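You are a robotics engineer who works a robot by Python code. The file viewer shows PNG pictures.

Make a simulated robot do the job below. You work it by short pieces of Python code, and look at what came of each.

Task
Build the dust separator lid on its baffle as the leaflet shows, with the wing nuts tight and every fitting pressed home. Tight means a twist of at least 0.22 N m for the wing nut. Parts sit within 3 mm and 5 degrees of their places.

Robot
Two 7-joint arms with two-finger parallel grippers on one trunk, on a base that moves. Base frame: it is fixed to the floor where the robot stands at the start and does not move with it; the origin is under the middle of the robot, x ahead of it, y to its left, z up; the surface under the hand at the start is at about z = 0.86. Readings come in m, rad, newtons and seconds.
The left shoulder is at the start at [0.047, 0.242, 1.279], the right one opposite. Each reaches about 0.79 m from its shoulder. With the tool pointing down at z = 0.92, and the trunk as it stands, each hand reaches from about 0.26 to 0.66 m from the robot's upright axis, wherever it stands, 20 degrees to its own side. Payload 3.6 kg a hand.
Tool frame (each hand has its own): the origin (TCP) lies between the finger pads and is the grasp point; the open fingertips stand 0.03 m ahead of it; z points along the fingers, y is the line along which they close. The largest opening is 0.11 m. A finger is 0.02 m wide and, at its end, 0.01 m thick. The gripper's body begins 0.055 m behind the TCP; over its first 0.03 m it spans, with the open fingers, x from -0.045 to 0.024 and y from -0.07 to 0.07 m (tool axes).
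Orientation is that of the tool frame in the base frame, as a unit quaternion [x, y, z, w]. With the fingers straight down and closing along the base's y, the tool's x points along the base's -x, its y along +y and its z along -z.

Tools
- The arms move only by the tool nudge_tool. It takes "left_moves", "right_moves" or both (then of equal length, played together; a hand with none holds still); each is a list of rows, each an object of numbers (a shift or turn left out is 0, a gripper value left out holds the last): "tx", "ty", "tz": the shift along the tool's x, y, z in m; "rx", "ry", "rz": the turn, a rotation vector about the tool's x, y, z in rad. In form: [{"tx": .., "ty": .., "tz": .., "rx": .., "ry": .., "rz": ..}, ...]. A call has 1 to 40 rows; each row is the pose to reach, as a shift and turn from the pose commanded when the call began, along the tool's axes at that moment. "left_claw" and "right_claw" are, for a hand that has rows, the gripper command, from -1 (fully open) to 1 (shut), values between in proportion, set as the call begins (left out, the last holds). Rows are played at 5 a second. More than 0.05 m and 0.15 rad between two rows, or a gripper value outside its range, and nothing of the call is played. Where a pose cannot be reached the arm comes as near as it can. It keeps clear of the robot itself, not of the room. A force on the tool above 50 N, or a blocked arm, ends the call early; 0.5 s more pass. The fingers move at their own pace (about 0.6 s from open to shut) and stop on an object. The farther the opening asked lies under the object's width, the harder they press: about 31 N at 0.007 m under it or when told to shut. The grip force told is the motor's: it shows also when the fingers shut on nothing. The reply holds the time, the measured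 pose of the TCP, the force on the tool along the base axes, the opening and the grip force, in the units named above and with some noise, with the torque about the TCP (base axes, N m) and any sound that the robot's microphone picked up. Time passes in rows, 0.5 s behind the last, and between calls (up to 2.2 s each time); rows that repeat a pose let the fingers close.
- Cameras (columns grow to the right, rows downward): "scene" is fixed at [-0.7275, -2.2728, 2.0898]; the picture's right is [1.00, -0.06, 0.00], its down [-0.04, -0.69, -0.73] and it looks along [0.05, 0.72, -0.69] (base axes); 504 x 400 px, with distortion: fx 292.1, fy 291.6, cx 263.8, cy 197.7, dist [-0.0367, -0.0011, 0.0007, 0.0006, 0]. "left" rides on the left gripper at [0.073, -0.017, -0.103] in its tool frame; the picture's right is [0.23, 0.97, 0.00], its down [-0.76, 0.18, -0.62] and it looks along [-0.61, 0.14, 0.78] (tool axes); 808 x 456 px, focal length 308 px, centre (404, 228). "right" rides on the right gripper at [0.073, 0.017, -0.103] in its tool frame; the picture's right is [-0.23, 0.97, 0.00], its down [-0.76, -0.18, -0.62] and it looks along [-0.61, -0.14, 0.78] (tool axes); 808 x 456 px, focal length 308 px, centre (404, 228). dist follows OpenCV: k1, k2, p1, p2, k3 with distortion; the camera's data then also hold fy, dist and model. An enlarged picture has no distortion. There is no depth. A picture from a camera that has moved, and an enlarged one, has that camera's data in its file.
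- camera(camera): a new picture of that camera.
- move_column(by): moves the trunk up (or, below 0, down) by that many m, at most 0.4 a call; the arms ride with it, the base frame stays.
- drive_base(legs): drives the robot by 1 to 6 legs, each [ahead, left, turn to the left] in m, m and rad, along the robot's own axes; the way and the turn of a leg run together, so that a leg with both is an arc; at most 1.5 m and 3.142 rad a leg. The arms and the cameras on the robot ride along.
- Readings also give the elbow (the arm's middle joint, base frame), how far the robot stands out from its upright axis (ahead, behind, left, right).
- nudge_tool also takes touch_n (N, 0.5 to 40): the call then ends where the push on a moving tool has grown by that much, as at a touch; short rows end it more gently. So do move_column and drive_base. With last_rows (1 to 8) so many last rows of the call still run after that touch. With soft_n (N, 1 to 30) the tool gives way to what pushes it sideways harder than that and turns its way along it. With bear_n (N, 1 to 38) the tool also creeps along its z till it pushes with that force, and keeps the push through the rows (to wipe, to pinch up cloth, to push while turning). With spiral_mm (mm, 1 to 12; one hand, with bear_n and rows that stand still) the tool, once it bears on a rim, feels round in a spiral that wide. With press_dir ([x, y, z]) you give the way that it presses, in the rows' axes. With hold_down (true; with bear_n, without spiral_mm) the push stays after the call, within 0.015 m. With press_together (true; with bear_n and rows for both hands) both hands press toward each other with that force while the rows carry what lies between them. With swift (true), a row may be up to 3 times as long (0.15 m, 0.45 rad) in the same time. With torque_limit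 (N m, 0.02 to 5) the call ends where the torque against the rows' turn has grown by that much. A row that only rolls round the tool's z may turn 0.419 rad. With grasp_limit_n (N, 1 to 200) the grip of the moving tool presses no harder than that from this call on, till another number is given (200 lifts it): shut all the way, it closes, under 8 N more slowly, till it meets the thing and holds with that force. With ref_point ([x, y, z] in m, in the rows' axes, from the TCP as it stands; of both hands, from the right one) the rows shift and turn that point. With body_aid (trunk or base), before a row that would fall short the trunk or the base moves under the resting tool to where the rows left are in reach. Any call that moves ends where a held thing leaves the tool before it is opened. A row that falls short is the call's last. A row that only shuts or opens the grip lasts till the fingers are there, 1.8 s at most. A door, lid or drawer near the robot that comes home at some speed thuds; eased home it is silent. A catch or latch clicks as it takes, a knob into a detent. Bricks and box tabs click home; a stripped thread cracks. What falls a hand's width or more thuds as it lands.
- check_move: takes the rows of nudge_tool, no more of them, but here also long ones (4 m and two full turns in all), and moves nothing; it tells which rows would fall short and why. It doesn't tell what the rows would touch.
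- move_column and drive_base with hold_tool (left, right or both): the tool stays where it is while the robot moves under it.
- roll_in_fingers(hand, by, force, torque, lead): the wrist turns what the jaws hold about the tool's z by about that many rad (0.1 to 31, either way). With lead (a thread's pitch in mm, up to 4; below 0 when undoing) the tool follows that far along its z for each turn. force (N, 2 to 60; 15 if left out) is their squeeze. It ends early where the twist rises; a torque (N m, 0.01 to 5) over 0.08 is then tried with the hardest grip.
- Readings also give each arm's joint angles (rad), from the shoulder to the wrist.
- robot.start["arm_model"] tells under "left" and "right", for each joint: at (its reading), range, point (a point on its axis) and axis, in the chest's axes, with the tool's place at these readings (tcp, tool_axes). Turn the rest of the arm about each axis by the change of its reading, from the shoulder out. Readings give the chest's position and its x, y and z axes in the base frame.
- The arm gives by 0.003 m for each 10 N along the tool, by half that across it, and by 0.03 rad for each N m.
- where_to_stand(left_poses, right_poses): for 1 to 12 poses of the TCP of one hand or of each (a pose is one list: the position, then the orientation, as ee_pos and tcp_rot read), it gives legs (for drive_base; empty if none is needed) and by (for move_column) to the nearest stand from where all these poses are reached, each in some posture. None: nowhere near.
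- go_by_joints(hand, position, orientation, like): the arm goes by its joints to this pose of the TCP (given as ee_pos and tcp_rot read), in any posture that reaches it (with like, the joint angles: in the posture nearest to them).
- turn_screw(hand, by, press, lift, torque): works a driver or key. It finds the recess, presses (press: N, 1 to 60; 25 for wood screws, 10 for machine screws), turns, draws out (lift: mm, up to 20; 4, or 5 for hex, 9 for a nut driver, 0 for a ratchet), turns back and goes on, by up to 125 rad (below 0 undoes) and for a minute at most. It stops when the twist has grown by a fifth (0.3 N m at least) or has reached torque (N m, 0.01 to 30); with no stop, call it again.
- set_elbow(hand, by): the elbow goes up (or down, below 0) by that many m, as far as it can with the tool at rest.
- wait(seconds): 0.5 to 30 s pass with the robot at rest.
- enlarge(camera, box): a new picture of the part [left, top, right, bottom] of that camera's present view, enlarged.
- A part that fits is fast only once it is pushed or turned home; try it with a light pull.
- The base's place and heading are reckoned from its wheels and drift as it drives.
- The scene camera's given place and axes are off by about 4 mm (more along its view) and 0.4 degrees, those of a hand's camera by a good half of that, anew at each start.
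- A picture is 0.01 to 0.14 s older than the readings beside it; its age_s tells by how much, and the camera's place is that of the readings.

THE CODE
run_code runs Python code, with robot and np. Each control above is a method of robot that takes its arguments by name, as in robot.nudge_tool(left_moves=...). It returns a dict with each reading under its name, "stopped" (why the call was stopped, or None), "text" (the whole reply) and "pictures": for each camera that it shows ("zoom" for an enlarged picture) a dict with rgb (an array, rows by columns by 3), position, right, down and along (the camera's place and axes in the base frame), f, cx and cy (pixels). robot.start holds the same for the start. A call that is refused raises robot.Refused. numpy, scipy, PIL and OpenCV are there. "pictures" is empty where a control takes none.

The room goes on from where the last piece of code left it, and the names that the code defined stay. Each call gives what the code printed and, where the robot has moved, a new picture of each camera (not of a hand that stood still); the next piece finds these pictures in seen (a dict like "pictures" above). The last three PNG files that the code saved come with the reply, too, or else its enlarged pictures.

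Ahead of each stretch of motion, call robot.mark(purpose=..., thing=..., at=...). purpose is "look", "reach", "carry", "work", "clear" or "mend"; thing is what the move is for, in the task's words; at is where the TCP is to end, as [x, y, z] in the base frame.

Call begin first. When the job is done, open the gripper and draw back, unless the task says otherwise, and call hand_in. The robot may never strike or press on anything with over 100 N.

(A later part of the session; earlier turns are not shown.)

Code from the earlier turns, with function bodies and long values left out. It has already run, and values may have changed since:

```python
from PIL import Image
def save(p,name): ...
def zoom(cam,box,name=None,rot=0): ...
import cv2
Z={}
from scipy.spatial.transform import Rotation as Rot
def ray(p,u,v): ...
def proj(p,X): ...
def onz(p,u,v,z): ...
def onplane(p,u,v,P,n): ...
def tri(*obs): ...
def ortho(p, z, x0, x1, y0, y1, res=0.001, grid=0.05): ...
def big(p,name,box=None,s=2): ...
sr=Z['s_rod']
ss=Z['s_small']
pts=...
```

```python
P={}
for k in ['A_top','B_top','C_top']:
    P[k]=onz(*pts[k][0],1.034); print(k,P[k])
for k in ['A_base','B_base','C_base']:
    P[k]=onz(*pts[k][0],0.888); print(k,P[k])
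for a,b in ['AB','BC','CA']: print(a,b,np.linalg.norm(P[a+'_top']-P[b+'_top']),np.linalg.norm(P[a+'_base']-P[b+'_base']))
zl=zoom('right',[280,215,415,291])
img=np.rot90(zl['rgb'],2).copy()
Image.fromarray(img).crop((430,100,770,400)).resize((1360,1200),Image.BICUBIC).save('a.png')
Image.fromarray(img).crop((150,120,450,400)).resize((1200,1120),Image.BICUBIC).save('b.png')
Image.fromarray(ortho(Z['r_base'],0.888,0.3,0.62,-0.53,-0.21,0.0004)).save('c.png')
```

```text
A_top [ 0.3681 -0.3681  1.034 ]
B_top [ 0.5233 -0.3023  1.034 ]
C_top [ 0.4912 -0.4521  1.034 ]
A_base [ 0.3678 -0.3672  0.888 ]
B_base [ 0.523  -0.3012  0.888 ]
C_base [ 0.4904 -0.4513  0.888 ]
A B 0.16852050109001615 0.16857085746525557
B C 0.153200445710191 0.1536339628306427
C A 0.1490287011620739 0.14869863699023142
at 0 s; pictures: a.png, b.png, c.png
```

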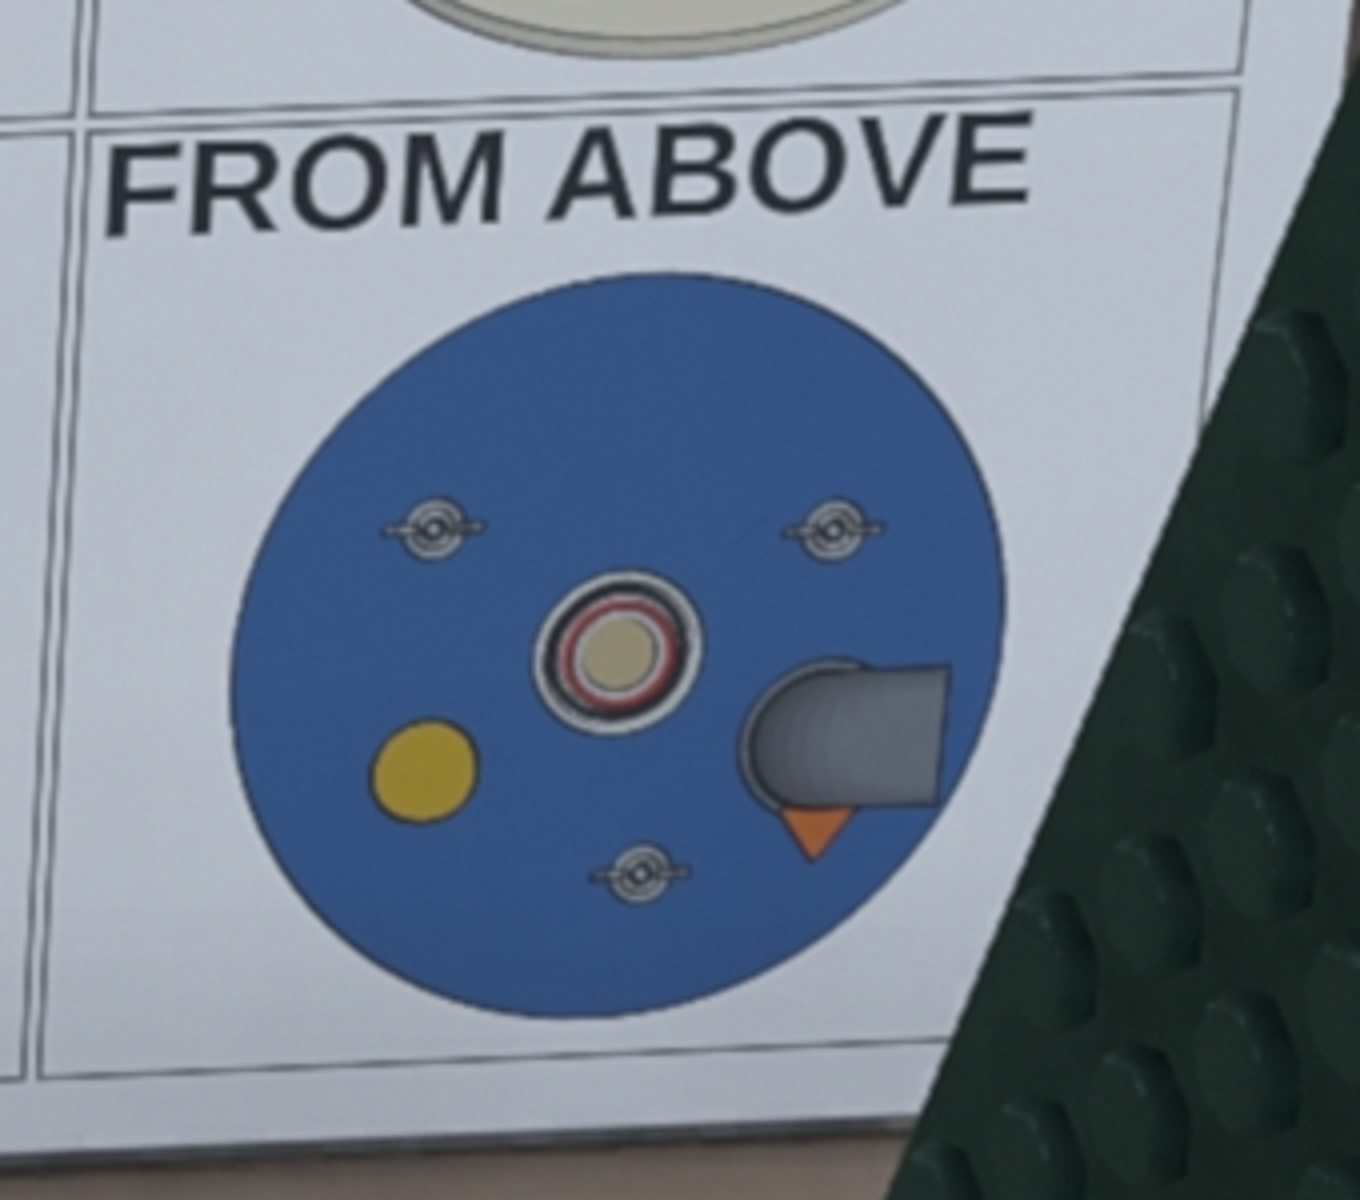

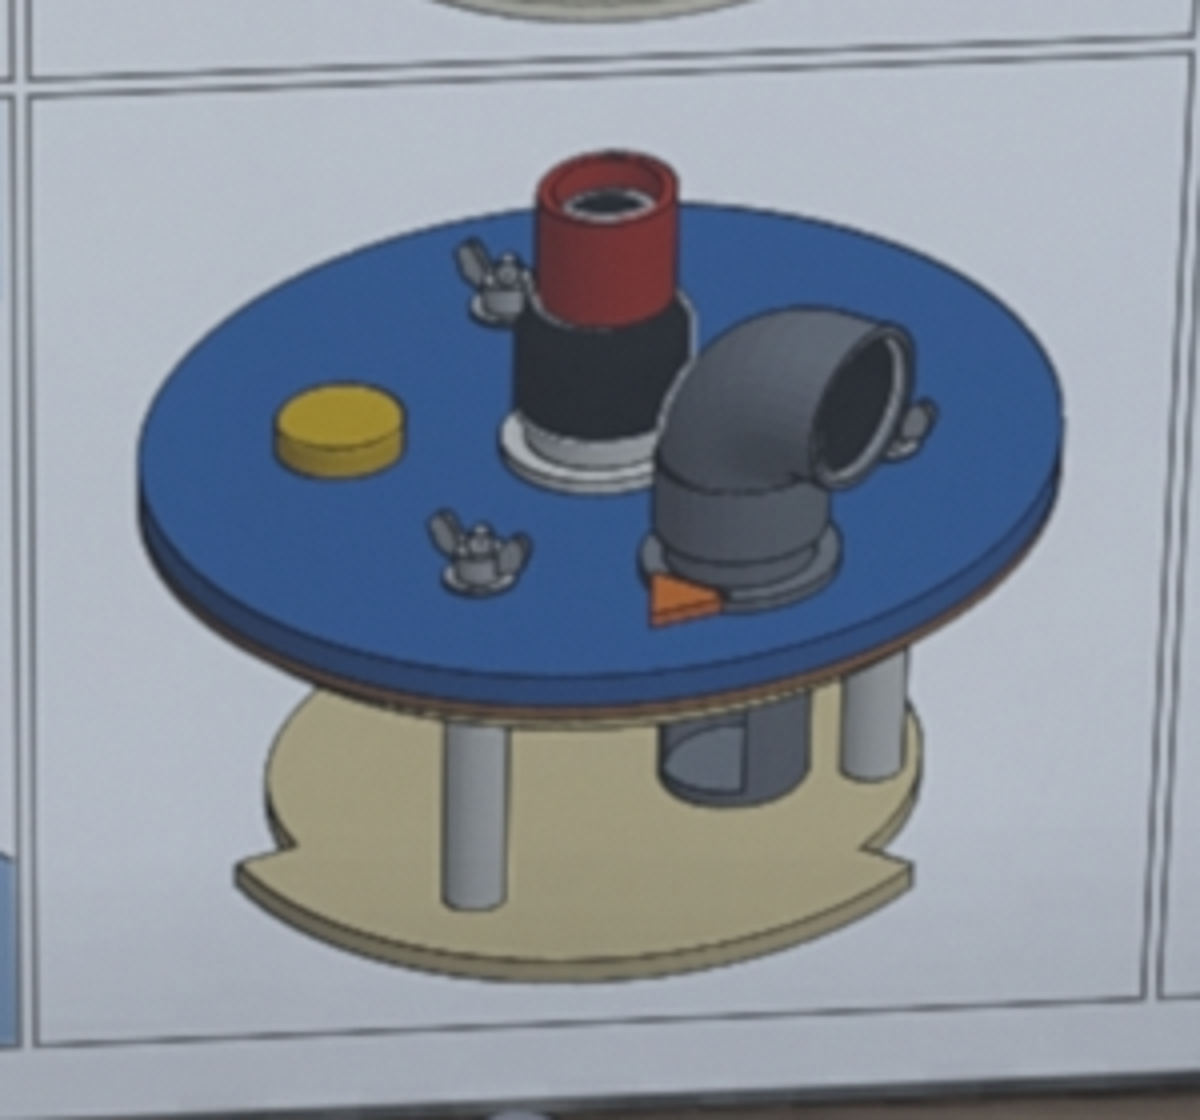

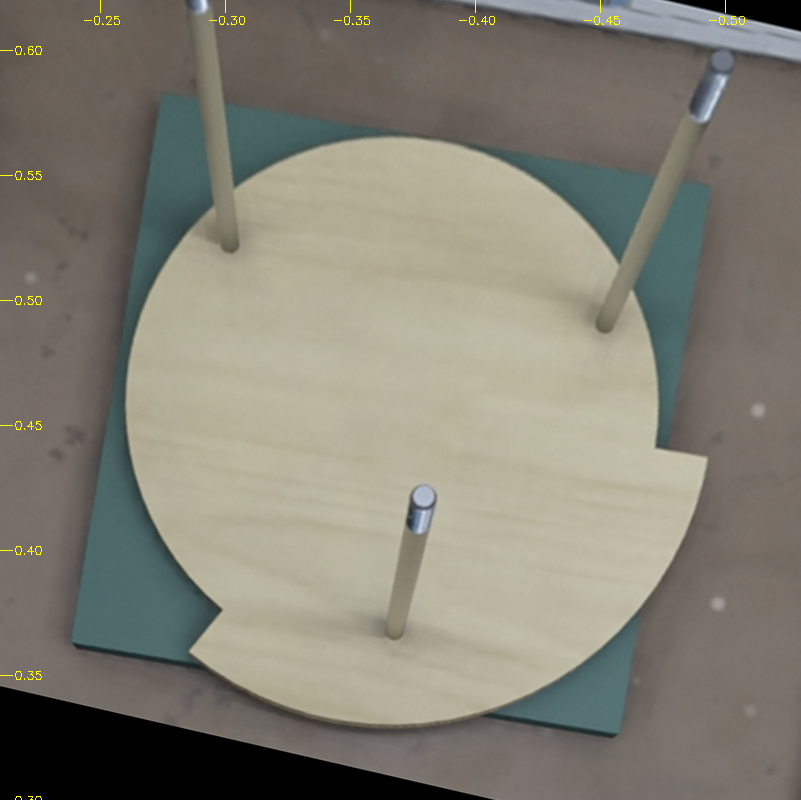

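```python
def circum(a,b,c):
    a,b,c=[np.array(v[:2]) for v in (a,b,c)]
    A=2*np.array([b-a,c-a]); r=np.array([b@b-a@a,c@c-a@a]); o=np.linalg.solve(A,r); return o,np.linalg.norm(a-o)
o,R_=circum(P['A_top'],P['B_top'],P['C_top']); print(o,R_)
for k in 'ABC':
    d=P[k+'_top'][:2]-o; print(k,np.degrees(np.arctan2(d[1],d[0])))
# pad edge direction
def oxy(c,r): return np.array([0.62-r*0.0004,-0.21-c*0.0004])
for a,b in [((72,644),(618,735)),((163,93),(709,184)),((655,447),(708,457))]:
    d=oxy(*b)-oxy(*a); print('dir',np.degrees(np.arctan2(d[1],d[0])))
# leaflet rectification using panel lines
def inter(p1,p2,p3,p4):
    l1=np.cross([*p1,1],[*p2,1]); l2=np.cross([*p3,1],[*p4,1]); x=np.cross(l1,l2); return x[:2]/x[2]
br=inter((42,1078),(950,1040),(1240,89),(1205,420))
src=np.float32([[91,131],[1240,89],br,[42,1078]])
M=cv2.getPerspectiveTransform(src,np.float32([[0,0],[1000,0],[1000,1000],[0,1000]]))
im=np.array(Image.open('a.png')); w=cv2.warpPerspective(im,M,(1000,1000))
m=((w[...,2].astype(int)-w[...,0])>45).astype(np.uint8)
cs,_=cv2.findContours(m,cv2.RETR_EXTERNAL,cv2.CHAIN_APPROX_NONE); c=max(cs,key=cv2.contourArea); e=cv2.fitEllipse(cv2.convexHull(c)); print(e)
L={k:cv2.perspectiveTransform(np.float32([[v]]),M)[0,0] for k,v in dict(c=(618,653),B=(434,529),C=(833,531),A=(640,874),plug=(425,772),ptr=(815,862),et=(950,666),eb=(937,804),pl=(782,808),pr=(855,807),fl=(740,745)).items()}
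ax=sorted(e[1]); sx,sy=(ax[0],ax[1])
print(L)
for k in L:
    d=(L[k]-L['c'])/np.array([sx/2,-sy/2]); print(k,d,np.linalg.norm(d),np.degrees(np.arctan2(d[1],d[0])))
Image.fromarray(w).save('b.png')
```

```text
[ 0.4592 -0.3669] 0.09103078968308875
A -179.25659606710514
B 45.218238663691245
C -69.374379548192
dir -99.46232220802564
dir -99.46232220802563
dir -100.68491240000273
((494.1462097167969, 562.3440551757812), (684.2423706054688, 787.3775024414062), 0.6813767552375793)
{'c': array([494.1489, 563.2169], dtype=float32), 'B': array([321.905 , 424.0246], dtype=float32), 'C': array([677.3426, 442.5224], dtype=float32), 'A': array([529.7922, 802.8381], dtype=float32), 'plug': array([328.9311, 682.684 ], dtype=float32), 'ptr': array([687.5689, 797.5361], dtype=float32), 'et': array([793.3727, 591.2325], dtype=float32), 'eb': array([793.4296, 739.728 ], dtype=float32), 'pl': array([653.3508, 737.2508], dtype=float32), 'pr': array([719.3616, 739.3775], dtype=float32), 'fl': array([610.5261, 667.2097], dtype=float32)}
c [ 0. -0.] 0.0 -0.0
B [-0.5035  0.3536] 0.6152029531524041 144.9211450695929
C [0.5355 0.3066] 0.6170165227920184 29.792747999408537
A [ 0.1042 -0.6087] 0.6175087664593262 -80.28685708743724
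plug [-0.4829 -0.3035] 0.5703497366561255 -147.85579487017333
ptr [ 0.5654 -0.5952] 0.8208998852174695 -46.472555149360964
et [ 0.8746 -0.0712] 0.8775039392048656 -4.651563910274754
eb [ 0.8748 -0.4484] 0.9829850399940538 -27.136557826905698
pl [ 0.4653 -0.4421] 0.6418379968476727 -43.530477254066575
pr [ 0.6583 -0.4475] 0.7959642347334519 -34.20552249101753
fl [ 0.3402 -0.2641] 0.43068135362231924 -37.8306729803932
at 0 s; pictures: b.png
```

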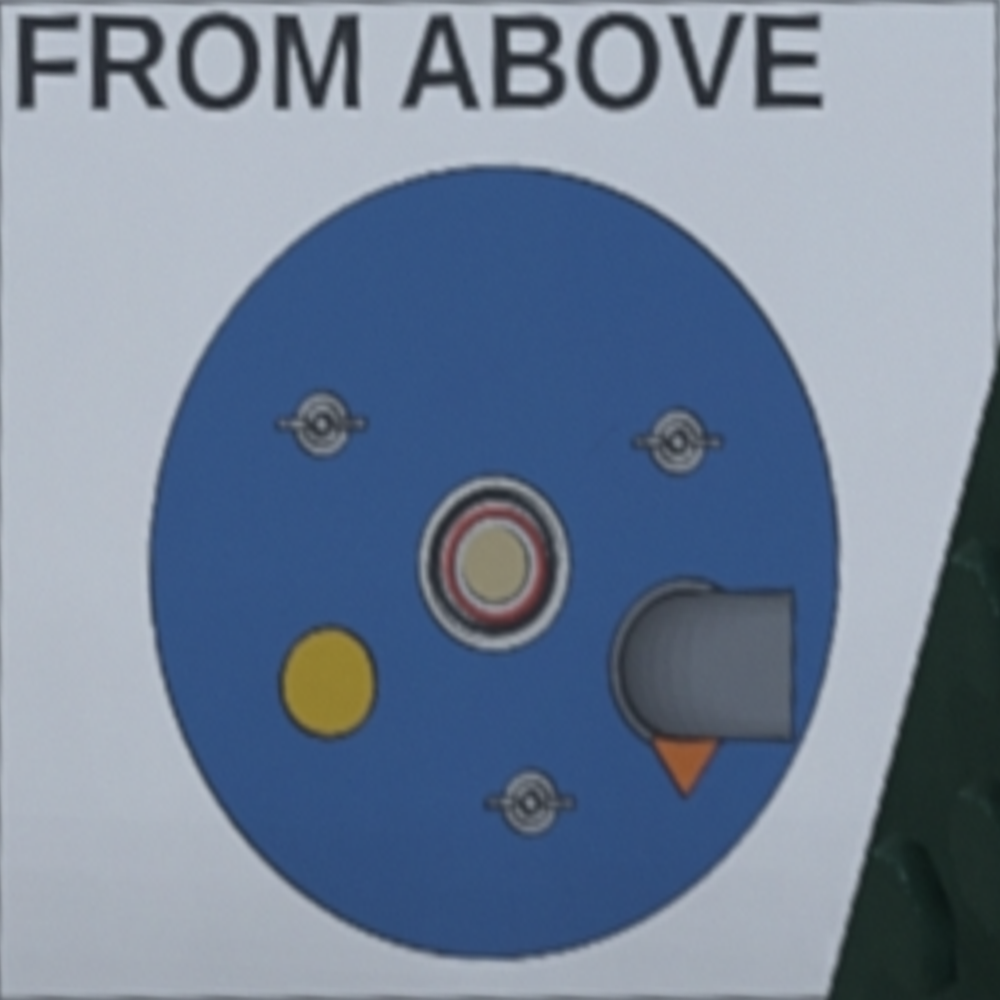

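```python
O=np.array([0.4592,-0.3669,0.]); th=np.radians(-99.45)
EX=np.array([np.cos(th),np.sin(th),0]); EY=np.array([-np.sin(th),np.cos(th),0]); EZ=np.array([0,0,1.])
def toB(p): d=np.asarray(p)-O; return np.array([d@EX,d@EY,d[2]])
def frB(b): return O+b[0]*EX+b[1]*EY+b[2]*EZ
def planeview(p,P0,a,b,ar,br,res):
    A=np.arange(ar[0],ar[1],res); B=np.arange(br[1],br[0],-res)
    Ag,Bg=np.meshgrid(A,B); Pn=np.asarray(P0)+Ag[...,None]*a+Bg[...,None]*b
    uv=proj(p,Pn).astype(np.float32)
    return np.ascontiguousarray(cv2.remap(p['rgb'].astype(np.uint8),uv[...,0],uv[...,1],cv2.INTER_CUBIC))
Z['r_d1']=zoom('right',[520,50,808,310])
Z['l_d1']=zoom('left',[230,0,480,140],'a.png')
Z['l_d2']=zoom('left',[230,130,480,270],'b.png')
Z['r_d2']=zoom('right',[540,50,808,200],'c.png')
for k in ['sp3','sp2','w1','w2','w3','n1','n2','n3']:
    X,_=tri(*pts[k]); print(k,toB(onz(*pts[k][0],X[2])))
```

```text
sp3 [0.3423 0.0498 0.9697]
sp2 [0.2826 0.05   0.9701]
w1 [ 0.2307 -0.0832  0.8711]
w2 [ 0.3214 -0.1219  0.8698]
w3 [0.2957 0.0058 0.8715]
n1 [0.2393 0.002  0.88  ]
n2 [ 0.2789 -0.0515  0.8792]
n3 [ 0.3331 -0.0372  0.879 ]
at 0 s; pictures: a.png, b.png, c.png
```

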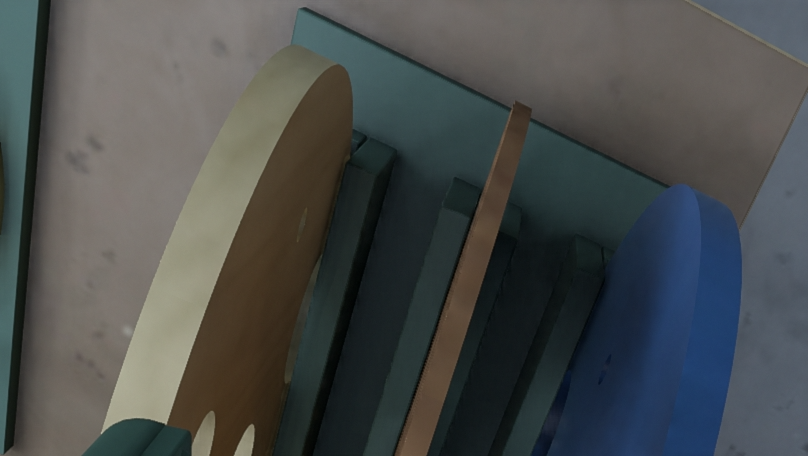

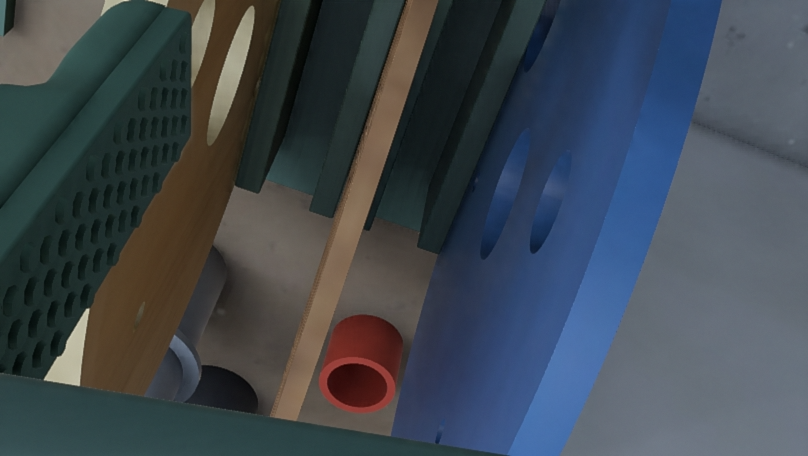

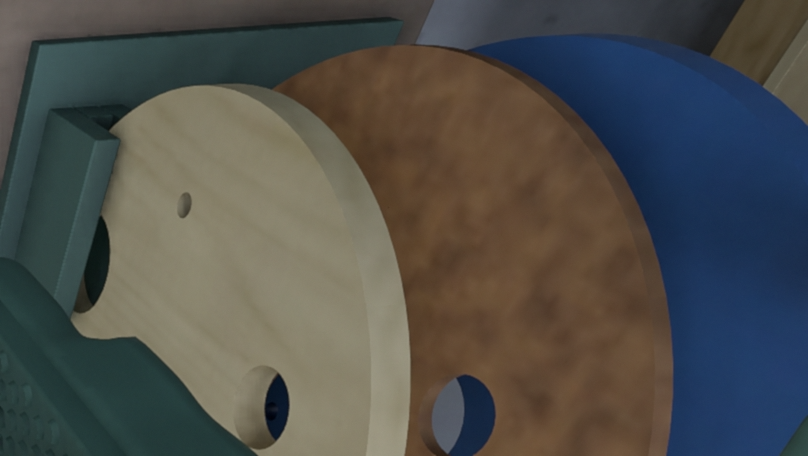

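```python
from scipy.optimize import least_squares
from scipy.ndimage import map_coordinates, gaussian_filter
def basis(n):
    n=n/np.linalg.norm(n); a=np.cross(n,[0,0,1.]) if abs(n[2])<0.9 else np.cross([0,1.,0],n); a/=np.linalg.norm(a); return a,np.cross(n,a)
def circ(c,n,r,N=720):
    a,b=basis(np.asarray(n,float)); t=np.linspace(0,2*np.pi,N,endpoint=False)
    return np.asarray(c)+r*(np.cos(t)[:,None]*a+np.sin(t)[:,None]*b)
def cdist(p,c,n,r,uv):
    q=proj(p,circ(c,n,r,360)); q2=np.roll(q,-1,0); out=[]
    for u in np.atleast_2d(uv):
        d=q2-q; t=np.clip(((u-q)*d).sum(1)/((d*d).sum(1)+1e-12),0,1); e=u-(q+t[:,None]*d); i=np.argmin((e*e).sum(1))
        out.append((e[i,0]*d[i,1]-e[i,1]*d[i,0])/np.linalg.norm(d[i]))
    return np.array(out)
def fitdisc(obs,x0):
    def f(x):
        c=frB(x[:3]); r=[]
        for p,face,uv in obs: r+=list(cdist(p,c-(x[4] if face else 0)*EX,EX,x[3],np.array(uv,float)))
        return np.array(r)
    s=least_squares(f,x0,x_scale=0.001); return s.x,s.fun
wood=[(Z['r_d2'],0,[(130,115),(170,92),(215,85),(260,100),(310,155),(345,225),(365,300),(372,380),(368,450)]),
      (Z['r_d2'],1,[(300,103),(350,160),(390,245),(409,340),(409,430)]),
      (Z['l_d1'],0,[(280,50),(233,110),(190,200),(149,300),(108,415)]),
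      (Z['l_d1'],1,[(335,64),(292,115),(245,215),(207,320),(172,420),(353,110)])]
print(fitdisc(wood,[-0.26,0,1.0,0.13,0.012]))
gas=[(Z['r_d2'],0,[(280,88),(340,57),(400,46),(470,53),(540,92),(600,165),(640,260),(655,360),(652,440)]),
     (Z['r_d2'],1,[(560,92),(615,165),(657,260),(673,360),(670,440)]),
     (Z['l_d1'],0,[(512,112),(480,210),(440,330),(400,450)]),(Z['l_d1'],1,[(530,120),(503,210),(465,330),(430,450)]),
     (Z['l_d2'],0,[(362,130),(322,270),(277,410)]),(Z['l_d2'],1,[(393,130),(348,270),(300,410)])]
print(fitdisc(gas,[-0.32,0,1.02,0.147,0.005]))
blue=[(Z['r_d2'],0,[(470,50),(530,37),(600,36),(680,57),(760,105),(800,150)]),
      (Z['l_d1'],0,[(610,270),(640,215),(680,185),(700,215),(697,310),(667,450)]),(Z['l_d1'],1,[(735,215),(741,270),(716,450)]),
      (Z['l_d2'],0,[(668,20),(610,210),(515,445),(395,430),(435,265)]),(Z['l_d2'],1,[(718,20),(660,220),(565,445)])]
print(fitdisc(blue,[-0.38,0,1.02,0.147,0.012]))
```

```text
(array([-0.2265,  0.0137,  1.0121,  0.1356,  0.012 ]), array([ 6.9192,  5.9533,  3.277 ,  1.5783,  4.2458,  2.4686, -0.0804,
       -2.001 , -3.3422,  2.7848,  5.5726,  2.8005, -0.6336, -3.2167,
        8.4485,  1.8995, -2.136 , -2.4885, -0.9735, 11.7789,  2.741 ,
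       -0.4803, -4.0324, -3.4067,  2.6033]))
(array([-0.2879,  0.0124,  1.0273,  0.1463,  0.0048]), array([ 2.9724,  1.7611,  1.5949, -1.345 , -0.7674,  1.6693,  1.5937,
        0.5009, -1.5445, -2.7359,  3.5684,  2.0618, -0.0853, -2.4267,
       -1.8326,  0.1918,  1.1373,  0.5297, -5.0912, -0.3145,  0.4328,
       -2.7853, -5.002 ,  0.3704,  0.8106,  1.9358,  0.6434,  1.1607]))
(array([-0.3426, -0.0122,  1.027 ,  0.1265,  0.0589]), array([  6.129 ,  11.7769,  15.3326,  15.3572,   4.9266,  -2.9064,
        -2.8021,  -6.7749,   0.5952,   5.1793,  -0.9494,  -5.1137,
       -92.5838, -47.0424,  40.9267,  -2.8547,  -8.3906, -22.1901,
       -22.0781, -15.0386,  36.8269,  66.7268,  14.1509]))
at 0 s; pictures: none, as the robot has not moved
```

```python
AM=robot.start['arm_model']
def Rdown(yaw):  # fingers down; yaw=0 -> tool x = -base x
    return Rot.from_euler('z',yaw).as_matrix()@np.diag([-1.,1,-1])
def quat(R): return Rot.from_matrix(R).as_quat()
hd=th+np.pi/2
def pose(b,R): return list(map(float,np.r_[frB(b),quat(R)]))
Rd=Rdown(hd)
rp=[pose(b,Rd) for b in [(0.342,0.05,0.97),(-0.075,0.052,1.16),(0.016,-0.09,1.16),(0.23,-0.083,0.9),(0.32,-0.122,0.9),(0.506,-0.097,0.96)]]
for name,kw in [('basic',dict(right_poses=rp)),('far',dict(right_poses=rp+[pose((0.37,0.2,0.9),Rd),pose((0.385,0.27,0.92),Rd)])),
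                ('far2',dict(right_poses=rp+[pose((0.37,0.2,0.9),Rd),pose((0.385,0.27,0.92),Rd)],left_poses=[pose(b,Rd) for b in [(-0.216,0.22,0.98),(-0.33,0.24,0.9),(-0.26,0.3,0.92)]]))]:
    r=robot.where_to_stand(**kw); print(name,r['text'])
print(toB([0,0,0]), frB((0,-0.48,0)))
```

```text
basic legs: [[0.075, -0.15, 0.0]]
by: -0.1
far legs: [[0.0, -0.525, 0.0], [0.0, 0.0, 1.047]]
by: 0.1
far2 legs: None
by: None
[-0.2865 -0.5132  0.    ] [-0.0143 -0.2881  0.    ]
at 0 s; pictures: scene
```

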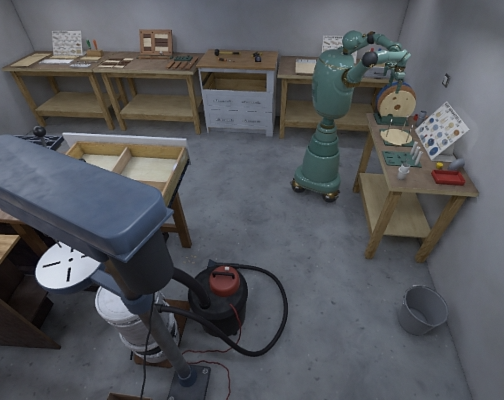

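```python
def rodr(ax,a):
    K=np.array([[0,-ax[2],ax[1]],[ax[2],0,-ax[0]],[-ax[1],ax[0],0]]); return np.eye(3)+np.sin(a)*K+(1-np.cos(a))*K@K
MOD={}
for h in ('left','right'):
    m=AM[h]; ax=np.array(m['axis']); ax/=np.linalg.norm(ax,axis=1)[:,None]
    U,_,Vt=np.linalg.svd(np.array(m['tool_axes']).T)
    MOD[h]=dict(at=np.array(m['at']),rng=np.array(m['range']),pt=np.array(m['point']),ax=ax,tcp=np.array(m['tcp']),R=U@Vt)
def fk(h,q,chest,jac=False):
    m=MOD[h]; R=chest[1].copy(); t=chest[0].copy(); P=[];A=[]
    for i in range(7):
        P.append(R@m['pt'][i]+t); A.append(R@m['ax'][i])
        Ri=rodr(m['ax'][i],q[i]-m['at'][i]); t=t+R@(m['pt'][i]-Ri@m['pt'][i]); R=R@Ri
    p=R@m['tcp']+t; Rt=R@m['R']; P=np.array(P);A=np.array(A)
    if jac: return p,Rt,np.vstack([np.cross(A,p-P).T,A.T]),P
    return p,Rt,P
def chest_of(r): return (np.array(r['chest position']),np.array(r['chest axes']).T)
CH0=chest_of(robot.start)
for h in MOD:
    p,R,Pj=fk(h,robot.start[h+'_joint angles'],CH0); print(p,robot.start[h+'_ee_pos'],quat(R),Pj[3],robot.start[h+'_elbow'])
def ik(h,p,R,q0,chest,it=60,null=0.0):
    m=MOD[h]; q=np.array(q0,float); lo,hi=m['rng'].T
    for k in range(it):
        pp,RR,J,_=fk(h,q,chest,True); e=np.r_[p-pp,0.2*Rot.from_matrix(R@RR.T).as_rotvec()]; J=J.copy(); J[3:]*=0.2
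        if np.linalg.norm(e)<1e-4 and (k>8 or not null): break
        mg=np.minimum(q-lo,hi-q); W=np.diag(np.clip(mg/0.3,0.03,1))
        Ji=W@J.T@np.linalg.inv(J@W@J.T+1e-4*np.eye(6)); dq=Ji@e
        if null and k<=8:
            g=np.clip(0.5-(q-lo),0,1)-np.clip(0.5-(hi-q),0,1); dq+=null*(np.eye(7)-Ji@J)@g
        dq*=min(1,0.3/np.abs(dq).max()); q=np.clip(q+dq,lo,hi)
    pp,RR,Pj=fk(h,q,chest); return q,np.linalg.norm(p-pp),np.linalg.norm(Rot.from_matrix(R@RR.T).as_rotvec()),Pj
def chest_at(X,Y,dz=0,dh=0):
    Rz=Rot.from_euler('z',hd+dh).as_matrix(); return (frB((X,Y,0))+Rz@(CH0[0]-np.array([-0.0024,0.0031,0]))+np.array([0,0,dz]),Rz@CH0[1])
def interp(p0,R0,p1,R1,dp=0.04,dr=0.12):
    rv=Rot.from_matrix(R1@R0.T).as_rotvec(); n=int(max(1,np.ceil(max(np.linalg.norm(p1-p0)/dp,np.linalg.norm(rv)/dr))))
    return [(p0+(p1-p0)*s,Rot.from_rotvec(rv*s).as_matrix()@R0) for s in np.linspace(0,1,n+1)[1:]]
def simpath(h,q,chest,wps,verbose=True):
    lo,hi=MOD[h]['rng'].T
    for name,p1,R1 in wps:
        p0,R0,_=fk(h,q,chest); me=0;mm=9
        for p,R in interp(p0,R0,p1,R1):
            q,e,er,Pj=ik(h,p,R,q,chest,null=0.3); me=max(me,e+0.2*er); mm=min(mm,np.minimum(q-lo,hi-q).min())
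        if verbose: print('%-8s err %.3f marg %.2f q'%(name,me,mm),q.round(2),'elbow',toB(Pj[3]).round(2),'wrist',toB(Pj[5]).round(2))
    return q
B2W=np.stack([EX,EY,EZ],1)
def Rpick(phi):  # tool tilted forward by phi, closing along bench X
    z=np.array([0,np.sin(phi),-np.cos(phi)]); y=np.array([-1.,0,0]); return B2W@np.stack([np.cross(y,z),y,z],1)
def Rflat(az):  # hand lies at leaflet azimuth az, pointing to the centre, tool y down
    z=-np.array([np.cos(az),np.sin(az),0]); y=np.array([0,0,-1.]); return B2W@np.stack([np.cross(y,z),y,z],1)
for X,Y,dz in [(-0.03,-0.47,0),(-0.03,-0.47,-0.08),(0.02,-0.47,0.0),(0.02,-0.47,0.08)]:
    ch=chest_at(X,Y,dz); print('stand',X,Y,dz)
    for phi in (np.radians(40),):
        az=np.radians(195)+phi
        g=np.array([-0.232,0.012-0.105*np.sin(phi),1.012+0.105*np.cos(phi)])
        simpath('left',robot.start['left_joint angles'],ch,[('pick',frB(g),Rpick(phi)),('lift',frB(g+[0,0,0.09]),Rpick(phi)),
          ('flat',frB((0.105*np.cos(az),0.105*np.sin(az),1.08)),Rflat(az)),('down',frB((0.105*np.cos(az),0.105*np.sin(az),0.995)),Rflat(az)),('out',frB((0.19*np.cos(az),0.19*np.sin(az),1.0)),Rflat(az))])
    simpath('right',robot.start['right_joint angles'],ch,[('sp3',frB((0.342,0.05,0.97)),Rd),('B',frB((-0.075,0.052,1.15)),Rd),('Bd',frB((-0.075,0.052,0.99)),Rd),('A',frB((0.016,-0.09,1.15)),Rd),('w2',frB((0.32,-0.122,0.9)),Rd),('w3',frB((0.296,0.006,0.9)),Rd),('wh',frB((0.506,-0.097,0.96)),Rd)])
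```

```text
[ 0.41  -0.037  1.234] [0.4104, -0.0377, 1.2344] [-0.0002  1.      0.0007 -0.0006] [0.3229 0.2386 1.4303] [0.319, 0.2369, 1.4294]
[ 0.3118 -0.3575  1.2812] [0.3109, -0.3591, 1.2806] [-0.0011  1.      0.0004  0.0001] [ 0.0456 -0.4692  1.4945] [0.0467, -0.4719, 1.4928]
stand -0.03 -0.47 0
pick     err 0.000 marg 0.02 q [ 2.18  0.82 -2.35  2.49 -2.8   1.39 -1.64] elbow [-0.48 -0.21  1.38] wrist [-0.23 -0.18  1.24]
lift     err 0.000 marg 0.01 q [ 2.33  0.92 -2.1   2.49 -2.45  1.49 -1.94] elbow [-0.5  -0.25  1.4 ] wrist [-0.23 -0.18  1.33]
flat     err 0.115 marg 0.00 q [-0.32 -0.16 -0.32  2.35 -2.71  0.74 -2.57] elbow [-0.21 -0.51  0.99] wrist [-0.17 -0.24  1.08]
down     err 0.000 marg 0.24 q [-0.29  0.1  -0.42  2.1  -2.38  0.28 -2.52] elbow [-0.29 -0.5   0.98] wrist [-0.17 -0.24  0.99]
out      err 0.000 marg 0.23 q [-0.49  0.37 -0.43  2.28 -2.23  0.08 -2.47] elbow [-0.37 -0.56  1.02] wrist [-0.22 -0.31  1.  ]
sp3      err 0.000 marg 0.00 q [-1.15  2.49  0.49  1.37  2.41 -0.97  0.6 ] elbow [ 0.39 -0.17  1.34] wrist [0.34 0.05 1.16]
B        err 0.324 marg 0.00 q [-1.15  2.57  1.37  1.41  2.37 -1.69  1.78] elbow [ 0.36 -0.16  1.37] wrist [0.17 0.06 1.39]
Bd       err 0.383 marg 0.00 q [-1.15  2.57  1.1   1.49  2.1  -1.23  1.67] elbow [ 0.36 -0.16  1.36] wrist [0.18 0.06 1.3 ]
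A        err 0.101 marg 0.00 q [-1.15  2.57  1.42  1.97  2.36 -1.71  2.06] elbow [ 0.36 -0.16  1.37] wrist [ 0.08 -0.07  1.36]
w2       err 0.000 marg 0.04 q [-1.07  2.37  0.2   2.02  1.5  -0.57  1.3 ] elbow [ 0.43 -0.2   1.35] wrist [ 0.32 -0.12  1.09]
w3       err 0.055 marg 0.00 q [-1.15  2.57  0.37  1.55  2.22 -0.66  0.75] elbow [ 0.38 -0.16  1.34] wrist [0.31 0.01 1.12]
wh       err 0.000 marg 0.05 q [-0.72  1.99  0.03  1.63  2.16 -0.9   0.33] elbow [ 0.5  -0.31  1.35] wrist [ 0.51 -0.1   1.15]
stand -0.03 -0.47 -0.08
pick     err 0.000 marg 0.02 q [ 2.3   0.92 -2.12  2.49 -2.5   1.49 -1.92] elbow [-0.5  -0.25  1.32] wrist [-0.23 -0.18  1.24]
lift     err 0.000 marg 0.04 q [ 2.49  0.94 -1.96  2.39 -2.18  1.57 -2.15] elbow [-0.5  -0.27  1.35] wrist [-0.23 -0.18  1.33]
flat     err 0.373 marg 0.00 q [ 2.6  -0.4  -2.57  2.51 -2.86  2.19  1.58] elbow [-0.13 -0.24  1.41] wrist [-0.12 -0.24  1.12]
down     err 0.369 marg 0.00 q [ 2.24 -0.4  -2.57  2.47 -2.86  2.28  1.41] elbow [-0.13 -0.17  1.34] wrist [-0.11 -0.27  1.07]
out      err 0.389 marg 0.00 q [ 2.03 -0.4  -2.57  2.51 -2.86  2.62  1.43] elbow [-0.13 -0.15  1.28] wrist [-0.12 -0.31  1.04]
sp3      err 0.000 marg 0.14 q [-1.    2.39  0.6   1.45  2.41 -1.23  0.72] elbow [ 0.41 -0.2   1.29] wrist [0.34 0.05 1.16]
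B        err 0.328 marg 0.00 q [-1.15  2.57  1.52  1.34  2.52 -1.95  1.88] elbow [ 0.36 -0.16  1.29] wrist [0.18 0.06 1.36]
Bd       err 0.343 marg 0.00 q [-1.15  2.57  1.23  1.46  2.24 -1.45  1.71] elbow [ 0.36 -0.16  1.28] wrist [0.17 0.06 1.26]
A        err 0.101 marg 0.00 q [-1.09  2.57  1.57  1.88  2.6  -1.94  2.13] elbow [ 0.36 -0.16  1.31] wrist [ 0.09 -0.07  1.35]
w2       err 0.000 marg 0.07 q [-0.82  2.12  0.3   2.16  1.75 -0.98  1.21] elbow [ 0.48 -0.27  1.28] wrist [ 0.32 -0.12  1.09]
w3       err 0.000 marg 0.09 q [-1.06  2.45  0.51  1.67  2.19 -0.94  0.89] elbow [ 0.4  -0.18  1.28] wrist [0.3  0.01 1.09]
wh       err 0.000 marg 0.16 q [-0.3   1.82 -0.01  1.71  2.15 -1.37  0.54] elbow [ 0.52 -0.36  1.26] wrist [ 0.51 -0.1   1.15]
stand 0.02 -0.47 0.0
pick     err 0.000 marg 0.01 q [ 2.12  1.11 -2.29  2.5  -2.81  1.38 -1.92] elbow [-0.49 -0.27  1.34] wrist [-0.23 -0.18  1.24]
lift     err 0.000 marg 0.00 q [ 2.31  1.16 -2.08  2.49 -2.47  1.5  -2.17] elbow [-0.5  -0.29  1.36] wrist [-0.23 -0.18  1.33]
flat     err 0.056 marg 0.00 q [-0.31 -0.01 -0.2   2.4  -2.57  0.74 -2.51] elbow [-0.21 -0.51  0.98] wrist [-0.17 -0.24  1.08]
down     err 0.000 marg 0.19 q [-0.29  0.27 -0.36  2.14 -2.2   0.24 -2.52] elbow [-0.29 -0.5   0.99] wrist [-0.17 -0.24  0.99]
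out      err 0.000 marg 0.22 q [-0.49  0.64 -0.42  2.3  -1.98 -0.12 -2.42] elbow [-0.4  -0.54  1.05] wrist [-0.22 -0.31  1.  ]
sp3      err 0.001 marg 0.00 q [-1.15  2.57  0.52  1.43  2.37 -0.95  0.73] elbow [ 0.42 -0.16  1.35] wrist [0.34 0.05 1.16]
B        err 0.392 marg 0.00 q [-1.15  2.57  1.39  1.4   2.36 -1.67  1.85] elbow [ 0.41 -0.16  1.37] wrist [0.22 0.06 1.39]
Bd       err 0.446 marg 0.00 q [-1.15  2.57  1.13  1.48  2.09 -1.24  1.76] elbow [ 0.41 -0.16  1.36] wrist [0.23 0.06 1.31]
A        err 0.178 marg 0.00 q [-1.15  2.57  1.44  1.91  2.35 -1.69  2.12] elbow [ 0.41 -0.16  1.37] wrist [ 0.14 -0.06  1.37]
w2       err 0.000 marg 0.02 q [-1.14  2.46  0.31  2.07  1.43 -0.63  1.53] elbow [ 0.45 -0.18  1.34] wrist [ 0.32 -0.12  1.09]
w3       err 0.087 marg 0.00 q [-1.15  2.57  0.49  1.59  2.09 -0.72  0.98] elbow [ 0.42 -0.16  1.35] wrist [0.32 0.02 1.14]
wh       err 0.000 marg 0.05 q [-0.74  2.02  0.08  1.78  2.03 -0.89  0.56] elbow [ 0.54 -0.3   1.35] wrist [ 0.51 -0.1   1.15]
stand 0.02 -0.47 0.08
pick     err 0.063 marg 0.00 q [ 2.07  0.9  -2.57  2.4  -2.86  1.22 -1.54] elbow [-0.45 -0.22  1.42] wrist [-0.23 -0.17  1.25]
lift     err 0.000 marg 0.01 q [ 2.13  1.12 -2.25  2.5  -2.78  1.4  -1.96] elbow [-0.49 -0.27  1.42] wrist [-0.23 -0.18  1.33]
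flat     err 0.045 marg 0.00 q [-0.3   0.25 -0.35  2.16 -2.22  0.27 -2.52] elbow [-0.29 -0.51  1.07] wrist [-0.17 -0.24  1.08]
down     err 0.000 marg 0.45 q [-0.05  0.56 -0.78  1.85 -1.96 -0.35 -2.26] elbow [-0.37 -0.43  1.08] wrist [-0.17 -0.24  0.99]
out      err 0.000 marg 0.52 q [-0.24  0.77 -0.79  1.99 -1.98 -0.55 -2.13] elbow [-0.42 -0.47  1.13] wrist [-0.22 -0.31  1.  ]
sp3      err 0.131 marg 0.00 q [-1.15  2.57  0.43  1.35  2.39 -0.73  0.62] elbow [ 0.42 -0.16  1.42] wrist [0.38 0.06 1.24]
B        err 0.409 marg 0.00 q [-1.15  2.57  1.26  1.45  2.22 -1.45  1.79] elbow [ 0.41 -0.16  1.44] wrist [0.22 0.06 1.43]
Bd       err 0.500 marg 0.00 q [-1.15  2.57  1.02  1.49  1.94 -1.05  1.77] elbow [ 0.41 -0.16  1.44] wrist [0.24 0.06 1.36]
A        err 0.204 marg 0.00 q [-1.15  2.57  1.26  1.95  2.12 -1.45  2.06] elbow [ 0.41 -0.16  1.44] wrist [ 0.15 -0.05  1.39]
w2       err 0.140 marg 0.00 q [-1.15  2.57  0.24  1.91  1.12 -0.42  1.78] elbow [ 0.43 -0.16  1.42] wrist [ 0.34 -0.09  1.16]
w3       err 0.221 marg 0.00 q [-1.15  2.57  0.42  1.5   2.02 -0.52  0.95] elbow [ 0.42 -0.16  1.42] wrist [0.35 0.03 1.21]
wh       err 0.000 marg 0.00 q [-1.1   2.25  0.05  1.63  2.18 -0.47  0.32] elbow [ 0.51 -0.23  1.41] wrist [ 0.51 -0.1   1.15]
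at 0 s; pictures: none, as the robot has not moved
```

```python
rng=np.random.default_rng(0)
def margin(h,q):
    lo,hi=MOD[h]['rng'].T; return np.minimum(q-lo,hi-q)
def sols(h,p,R,ch,n=40):
    lo,hi=MOD[h]['rng'].T; out=[]
    for i in range(n):
        q,e,er,Pj=ik(h,p,R,lo+(hi-lo)*(0.1+0.8*rng.random(7)),ch,it=60)
        if e<1e-3 and er<5e-3:
            for k in range(3): q,e,er,Pj=ik(h,p,R,q,ch,null=0.5)
            out.append((margin(h,q).min(),q,Pj))
    out.sort(key=lambda s:-s[0]); res=[]
    for s in out:
        if all(np.abs(s[1]-t[1]).max()>0.7 for t in res): res.append(s)
    return res
def show(h,b,R,ch,n=40,k=5):
    for m,q,Pj in sols(h,frB(b),R,ch,n)[:k]: print('   m %.2f'%m,q.round(2),'elb',toB(Pj[3]).round(2))
ch=chest_at(-0.02,-0.47,0)
for b in [(0.342,0.05,0.97),(-0.075,0.052,1.15),(0.016,-0.09,1.15),(0.32,-0.122,0.9),(0.079,0.045,1.05)]:
    for yaw in (0,0.6):
        print(b,yaw); show('right',b,Rdown(hd+yaw),ch)
```

```text
(0.342, 0.05, 0.97) 0
   m 0.98 [ 1.27  0.89 -1.37  1.39  1.89 -1.73  1.01] elb [ 0.45 -0.22  1.2 ]
   m 0.66 [ 0.86  0.71 -0.64  1.39  1.72 -2.2   1.12] elb [ 0.41 -0.23  1.12]
   m 0.26 [ 0.85 -0.15  0.61  1.39  0.48 -2.56  0.42] elb [ 0.2  -0.18  1.07]
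   m 0.25 [ 0.86 -0.15  0.62  1.39  1.55  2.55  1.5 ] elb [ 0.19 -0.18  1.08]
   m 0.15 [ 1.85 -0.25  2.33  1.39  0.89  1.1   1.91] elb [ 0.17 -0.11  1.32]
(0.342, 0.05, 0.97) 0.6
   m 0.91 [ 1.44  0.9  -1.64  1.39  1.95 -1.57  0.37] elb [ 0.45 -0.21  1.23]
   m 0.75 [ 0.92  0.76 -0.76  1.39  1.75 -2.11  0.5 ] elb [ 0.42 -0.23  1.14]
   m 0.50 [ 1.22  0.89 -1.29  1.39 -2.37  1.77  2.47] elb [ 0.45 -0.22  1.2 ]
   m 0.26 [ 0.85 -0.15  0.61  1.39  0.48 -2.56 -0.18] elb [ 0.2  -0.18  1.07]
   m 0.25 [ 0.86 -0.15  0.62  1.39  1.55  2.55  0.9 ] elb [ 0.19 -0.18  1.08]
(-0.075, 0.052, 1.15) 0
   m 0.29 [ 1.79 -0.11 -1.6   0.94  2.36 -1.98  1.7 ] elb [ 0.16 -0.12  1.32]
   m 0.28 [ 1.84 -0.12 -1.7   0.94 -1.93  1.9  -2.71] elb [ 0.16 -0.12  1.34]
(-0.075, 0.052, 1.15) 0.6
   m 0.29 [ 1.79 -0.11 -1.6   0.94  2.36 -1.98  1.1 ] elb [ 0.16 -0.12  1.32]
   m 0.20 [ 1.64 -0.13 -1.31  0.94 -2.52  2.22  2.8 ] elb [ 0.16 -0.11  1.29]
   m 0.06 [ 2.14 -0.26 -2.33  0.94 -1.06  1.52  2.94] elb [ 0.12 -0.15  1.4 ]
(0.016, -0.09, 1.15) 0
   m 0.60 [ 1.72  0.34 -1.45  1.91 -2.17  2.08 -2.27] elb [ 0.3  -0.12  1.3 ]
   m 0.49 [ 1.92  0.35 -1.67  1.91  2.37 -1.78  2.1 ] elb [ 0.3  -0.13  1.36]
   m 0.47 [ 2.31  0.22 -2.1   1.91 -1.36  1.28 -2.13] elb [ 0.27 -0.17  1.46]
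(0.016, -0.09, 1.15) 0.6
   m 0.49 [ 1.78  0.35 -1.52  1.91  2.37 -1.99  1.62] elb [ 0.3  -0.12  1.32]
   m 0.28 [ 2.05  0.32 -1.81  1.91 -1.72  1.62 -2.72] elb [ 0.3  -0.14  1.39]
   m 0.00 [ 1.4   0.25 -1.1   1.91 -2.86  2.74  2.94] elb [ 0.28 -0.12  1.22]
(0.32, -0.122, 0.9) 0
   m 0.48 [ 0.08  0.66 -0.13  2.03  1.57 -2.36  1.28] elb [ 0.41 -0.39  1.03]
   m 0.48 [ 0.53  1.15 -0.9   2.03  1.55 -1.67  1.29] elb [ 0.5  -0.34  1.15]
   m 0.48 [ 1.5   1.19 -2.07  2.03 -2.28  1.22 -2.51] elb [ 0.5  -0.28  1.25]
   m 0.10 [ 0.29 -0.3   0.58  2.03  0.77 -2.72  0.44] elb [ 0.15 -0.33  0.99]
   m 0.07 [-1.08  2.39  0.22  2.03  1.48 -0.58  1.35] elb [ 0.43 -0.2   1.35]
(0.32, -0.122, 0.9) 0.6
   m 0.48 [ 0.08  0.66 -0.13  2.03  1.57 -2.36  0.68] elb [ 0.41 -0.39  1.03]
   m 0.48 [ 0.77  1.21 -1.2   2.03  1.55 -1.54  0.69] elb [ 0.51 -0.32  1.18]
   m 0.48 [ 1.49  1.19 -2.07  2.03  1.53 -1.22  0.7 ] elb [ 0.5  -0.28  1.24]
   m 0.24 [0.06 0.45 0.02 2.03 2.55 2.62 1.66] elb [ 0.36 -0.39  1.  ]
   m 0.22 [ 0.46  1.13 -0.81  2.03 -2.64  1.72  2.78] elb [ 0.5  -0.34  1.15]
(0.079, 0.045, 1.05) 0
   m 0.78 [ 1.47  0.38 -1.43  1.45  2.05 -1.99  1.7 ] elb [ 0.31 -0.12  1.23]
   m 0.48 [ 1.86  0.32 -2.03  1.45 -1.72  1.44 -2.53] elb [ 0.3  -0.12  1.33]
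(0.079, 0.045, 1.05) 0.6
   m 0.63 [ 1.81  0.35 -1.94  1.45  2.21 -1.52  0.89] elb [ 0.3  -0.12  1.32]
   m 0.55 [ 1.26  0.32 -1.11  1.45  2.   -2.31  1.23] elb [ 0.3  -0.13  1.18]
   m 0.18 [ 1.36  0.36 -1.26  1.45 -2.61  2.15  2.82] elb [ 0.31 -0.13  1.2 ]
at 0 s; pictures: none, as the robot has not moved
```

```python
FL=np.diag([-1.,-1,1])
for X,Y,dz in [(-0.04,-0.49,0.0),(-0.04,-0.49,0.1)]:
  ch=chest_at(X,Y,dz); print('=====',X,Y,dz)
  for flip in (np.eye(3),FL):
    phi=np.radians(35); az=np.radians(195)+phi
    g=np.array([-0.232,0.012-0.11*np.sin(phi),1.012+0.11*np.cos(phi)])
    print('pick',flip[0,0]); show('left',g,Rpick(phi)@flip,ch,50)
    print('lift'); show('left',g+[0,0,0.08],Rpick(phi)@flip,ch,50)
    print('flat'); show('left',(0.11*np.cos(az),0.11*np.sin(az),1.06),Rflat(az)@flip,ch,50)
```

```text
===== -0.04 -0.49 0.0
pick 1.0
   m 0.16 [ 2.09  0.83 -2.15  2.36 -2.59  1.4  -1.86] elb [-0.49 -0.23  1.36]
   m 0.16 [ 0.95  0.78 -0.88  2.36  1.54 -2.27  1.96] elb [-0.48 -0.25  1.14]
   m 0.16 [ 1.77  0.92 -1.8   2.36  1.41 -1.64  2.03] elb [-0.51 -0.23  1.3 ]
   m 0.16 [-0.91  2.39  0.82  2.36 -2.53  1.26 -1.72] elb [-0.48 -0.23  1.4 ]
   m 0.16 [-0.92  2.38  0.83  2.36  1.31 -1.27  2.12] elb [-0.48 -0.23  1.39]
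lift
   m 0.18 [ 1.39  0.85 -1.06  2.34  1.86 -2.25  2.09] elb [-0.5  -0.22  1.24]
   m 0.18 [ 2.29  0.86 -2.07  2.34  1.67 -1.45  1.95] elb [-0.5  -0.25  1.4 ]
   m 0.18 [ 2.03  0.92 -1.77  2.34 -2.45  1.68 -2.19] elb [-0.51 -0.24  1.35]
   m 0.18 [-0.78  2.31  1.    2.34  1.65 -1.38  1.94] elb [-0.49 -0.26  1.42]
   m 0.18 [-0.78  2.31  1.    2.34 -2.27  1.38 -1.98] elb [-0.49 -0.26  1.42]
flat
   m 0.28 [ 0.32  0.65 -0.98  2.23  2.37  0.57 -0.57] elb [-0.45 -0.36  1.03]
   m 0.28 [ 1.15  0.73 -1.92  2.24 -0.59 -1.16 -2.52] elb [-0.47 -0.22  1.15]
   m 0.28 [-0.19 -0.   -0.32  2.24 -2.56  0.68 -2.5 ] elb [-0.27 -0.49  0.97]
   m 0.28 [-0.16  0.08 -0.37  2.24  0.84 -0.61  1.1 ] elb [-0.29 -0.49  0.97]
   m 0.28 [ 0.09  0.48 -0.72  2.24 -0.09 -0.44  2.24] elb [-0.41 -0.41  1.  ]
pick -1.0
   m 0.16 [ 2.09  0.83 -2.15  2.36 -2.59  1.4   1.28] elb [-0.49 -0.23  1.36]
   m 0.16 [ 1.04  0.83 -0.98  2.36  1.52 -2.18 -1.17] elb [-0.49 -0.24  1.16]
   m 0.16 [ 1.86  0.9  -1.89  2.36  1.4  -1.58 -1.1 ] elb [-0.51 -0.23  1.32]
   m 0.16 [-0.91  2.39  0.82  2.36 -2.53  1.26  1.42] elb [-0.48 -0.23  1.4 ]
   m 0.16 [ 0.71  0.57 -0.58  2.36  2.58  2.63 -0.21] elb [-0.43 -0.26  1.07]
lift
   m 0.18 [ 1.89  0.93 -1.61  2.34  1.74 -1.8  -1.15] elb [-0.51 -0.23  1.33]
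   m 0.18 [ 2.03  0.92 -1.77  2.34 -2.45  1.68  0.96] elb [-0.51 -0.24  1.35]
   m 0.18 [-0.78  2.31  1.    2.34  1.65 -1.38 -1.2 ] elb [-0.49 -0.26  1.42]
   m 0.00 [ 1.07  0.65 -0.68  2.34  2.71  2.86 -0.22] elb [-0.45 -0.21  1.16]
flat
   m 0.28 [ 0.29  0.64 -0.96  2.23  2.4   0.55  2.53] elb [-0.45 -0.37  1.02]
   m 0.28 [ 1.29  0.68 -2.07  2.24 -0.54 -1.28  0.75] elb [-0.46 -0.2   1.18]
   m 0.28 [-0.19 -0.   -0.32  2.24 -2.56  0.68  0.64] elb [-0.27 -0.49  0.97]
   m 0.28 [ 0.48  0.72 -1.17  2.24 -0.59 -0.68 -0.02] elb [-0.46 -0.33  1.05]
   m 0.28 [-0.16  0.08 -0.37  2.24  0.84 -0.61 -2.04] elb [-0.29 -0.49  0.97]
===== -0.04 -0.49 0.1
pick 1.0
   m 0.25 [ 0.2   0.1  -0.23  2.26  0.76 -2.21  1.03] elb [-0.3  -0.37  1.07]
   m 0.25 [ 0.7   0.79 -0.95  2.26  1.06 -1.92  1.73] elb [-0.48 -0.29  1.2 ]
   m 0.25 [ 0.19  0.05 -0.2   2.26  2.3   2.21  2.55] elb [-0.29 -0.38  1.07]
   m 0.25 [ 1.58  0.86 -1.96  2.26  1.03 -1.49  2.1 ] elb [-0.5  -0.22  1.35]
   m 0.00 [ 2.07  0.55 -2.57  2.26 -2.86  1.13 -1.31] elb [-0.43 -0.18  1.47]
lift
   m 0.17 [ 2.05  0.81 -2.19  2.35 -2.65  1.38 -1.8 ] elb [-0.49 -0.22  1.46]
   m 0.17 [ 0.75  0.68 -0.71  2.35  1.45 -2.36  1.88] elb [-0.46 -0.26  1.19]
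   m 0.17 [ 1.7   0.92 -1.8   2.35  1.34 -1.63  2.04] elb [-0.51 -0.23  1.39]
   m 0.16 [-0.96  2.41  0.79  2.35  1.23 -1.25  2.17] elb [-0.47 -0.22  1.49]
   m 0.15 [-0.95  2.42  0.78  2.35 -2.6   1.24 -1.65] elb [-0.47 -0.22  1.49]
flat
   m 0.59 [ 0.15  0.55 -0.92  1.92  1.67  0.31  0.13] elb [-0.42 -0.4   1.1 ]
   m 0.59 [ 0.74  0.69 -1.68  1.92  1.63  0.93  0.21] elb [-0.45 -0.28  1.17]
   m 0.59 [-0.07  0.34 -0.61  1.92  0.96 -0.05  0.82] elb [-0.37 -0.46  1.08]
   m 0.59 [-0.05  0.37 -0.65  1.92 -0.25 -0.03  2.05] elb [-0.38 -0.45  1.08]
   m 0.57 [ 0.75  0.68 -1.68  1.92 -1.02 -0.93 -2.43] elb [-0.45 -0.28  1.17]
pick -1.0
   m 0.25 [ 0.2   0.1  -0.23  2.26  0.76 -2.21 -2.11] elb [-0.3  -0.37  1.07]
   m 0.25 [ 0.83  0.84 -1.11  2.26  1.06 -1.85 -1.35] elb [-0.5  -0.28  1.22]
   m 0.25 [ 0.2   0.1  -0.23  2.26  2.33  2.21 -0.54] elb [-0.3  -0.37  1.07]
   m 0.25 [ 1.67  0.84 -2.07  2.26  1.02 -1.44 -1.  ] elb [-0.49 -0.21  1.37]
   m 0.00 [ 2.07  0.55 -2.57  2.26 -2.86  1.13  1.83] elb [-0.43 -0.18  1.47]
lift
   m 0.17 [ 2.05  0.81 -2.19  2.35 -2.65  1.38  1.34] elb [-0.49 -0.22  1.46]
   m 0.17 [ 0.75  0.68 -0.71  2.35  1.45 -2.36 -1.26] elb [-0.46 -0.26  1.19]
   m 0.17 [ 1.57  0.93 -1.65  2.35  1.36 -1.72 -1.13] elb [-0.51 -0.23  1.36]
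   m 0.16 [-0.96  2.41  0.79  2.35  1.23 -1.25 -0.97] elb [-0.47 -0.22  1.49]
   m 0.13 [ 0.38 -0.26 -0.06  2.35  0.88 -2.73 -2.12] elb [-0.2  -0.32  1.1 ]
flat
   m 0.59 [ 0.71  0.69 -1.63  1.92 -1.04 -0.9   0.68] elb [-0.45 -0.29  1.17]
   m 0.59 [ 0.14  0.54 -0.92  1.92 -1.32 -0.31  0.28] elb [-0.42 -0.4   1.1 ]
   m 0.59 [-0.07  0.34 -0.61  1.92  0.91 -0.05 -2.27] elb [-0.37 -0.46  1.08]
   m 0.59 [-0.04  0.38 -0.66  1.92 -0.68 -0.04 -0.65] elb [-0.38 -0.45  1.08]
   m 0.59 [-0.05  0.37 -0.64  1.92  0.08 -0.03 -1.43] elb [-0.37 -0.45  1.08]
at 0 s; pictures: none, as the robot has not moved
```

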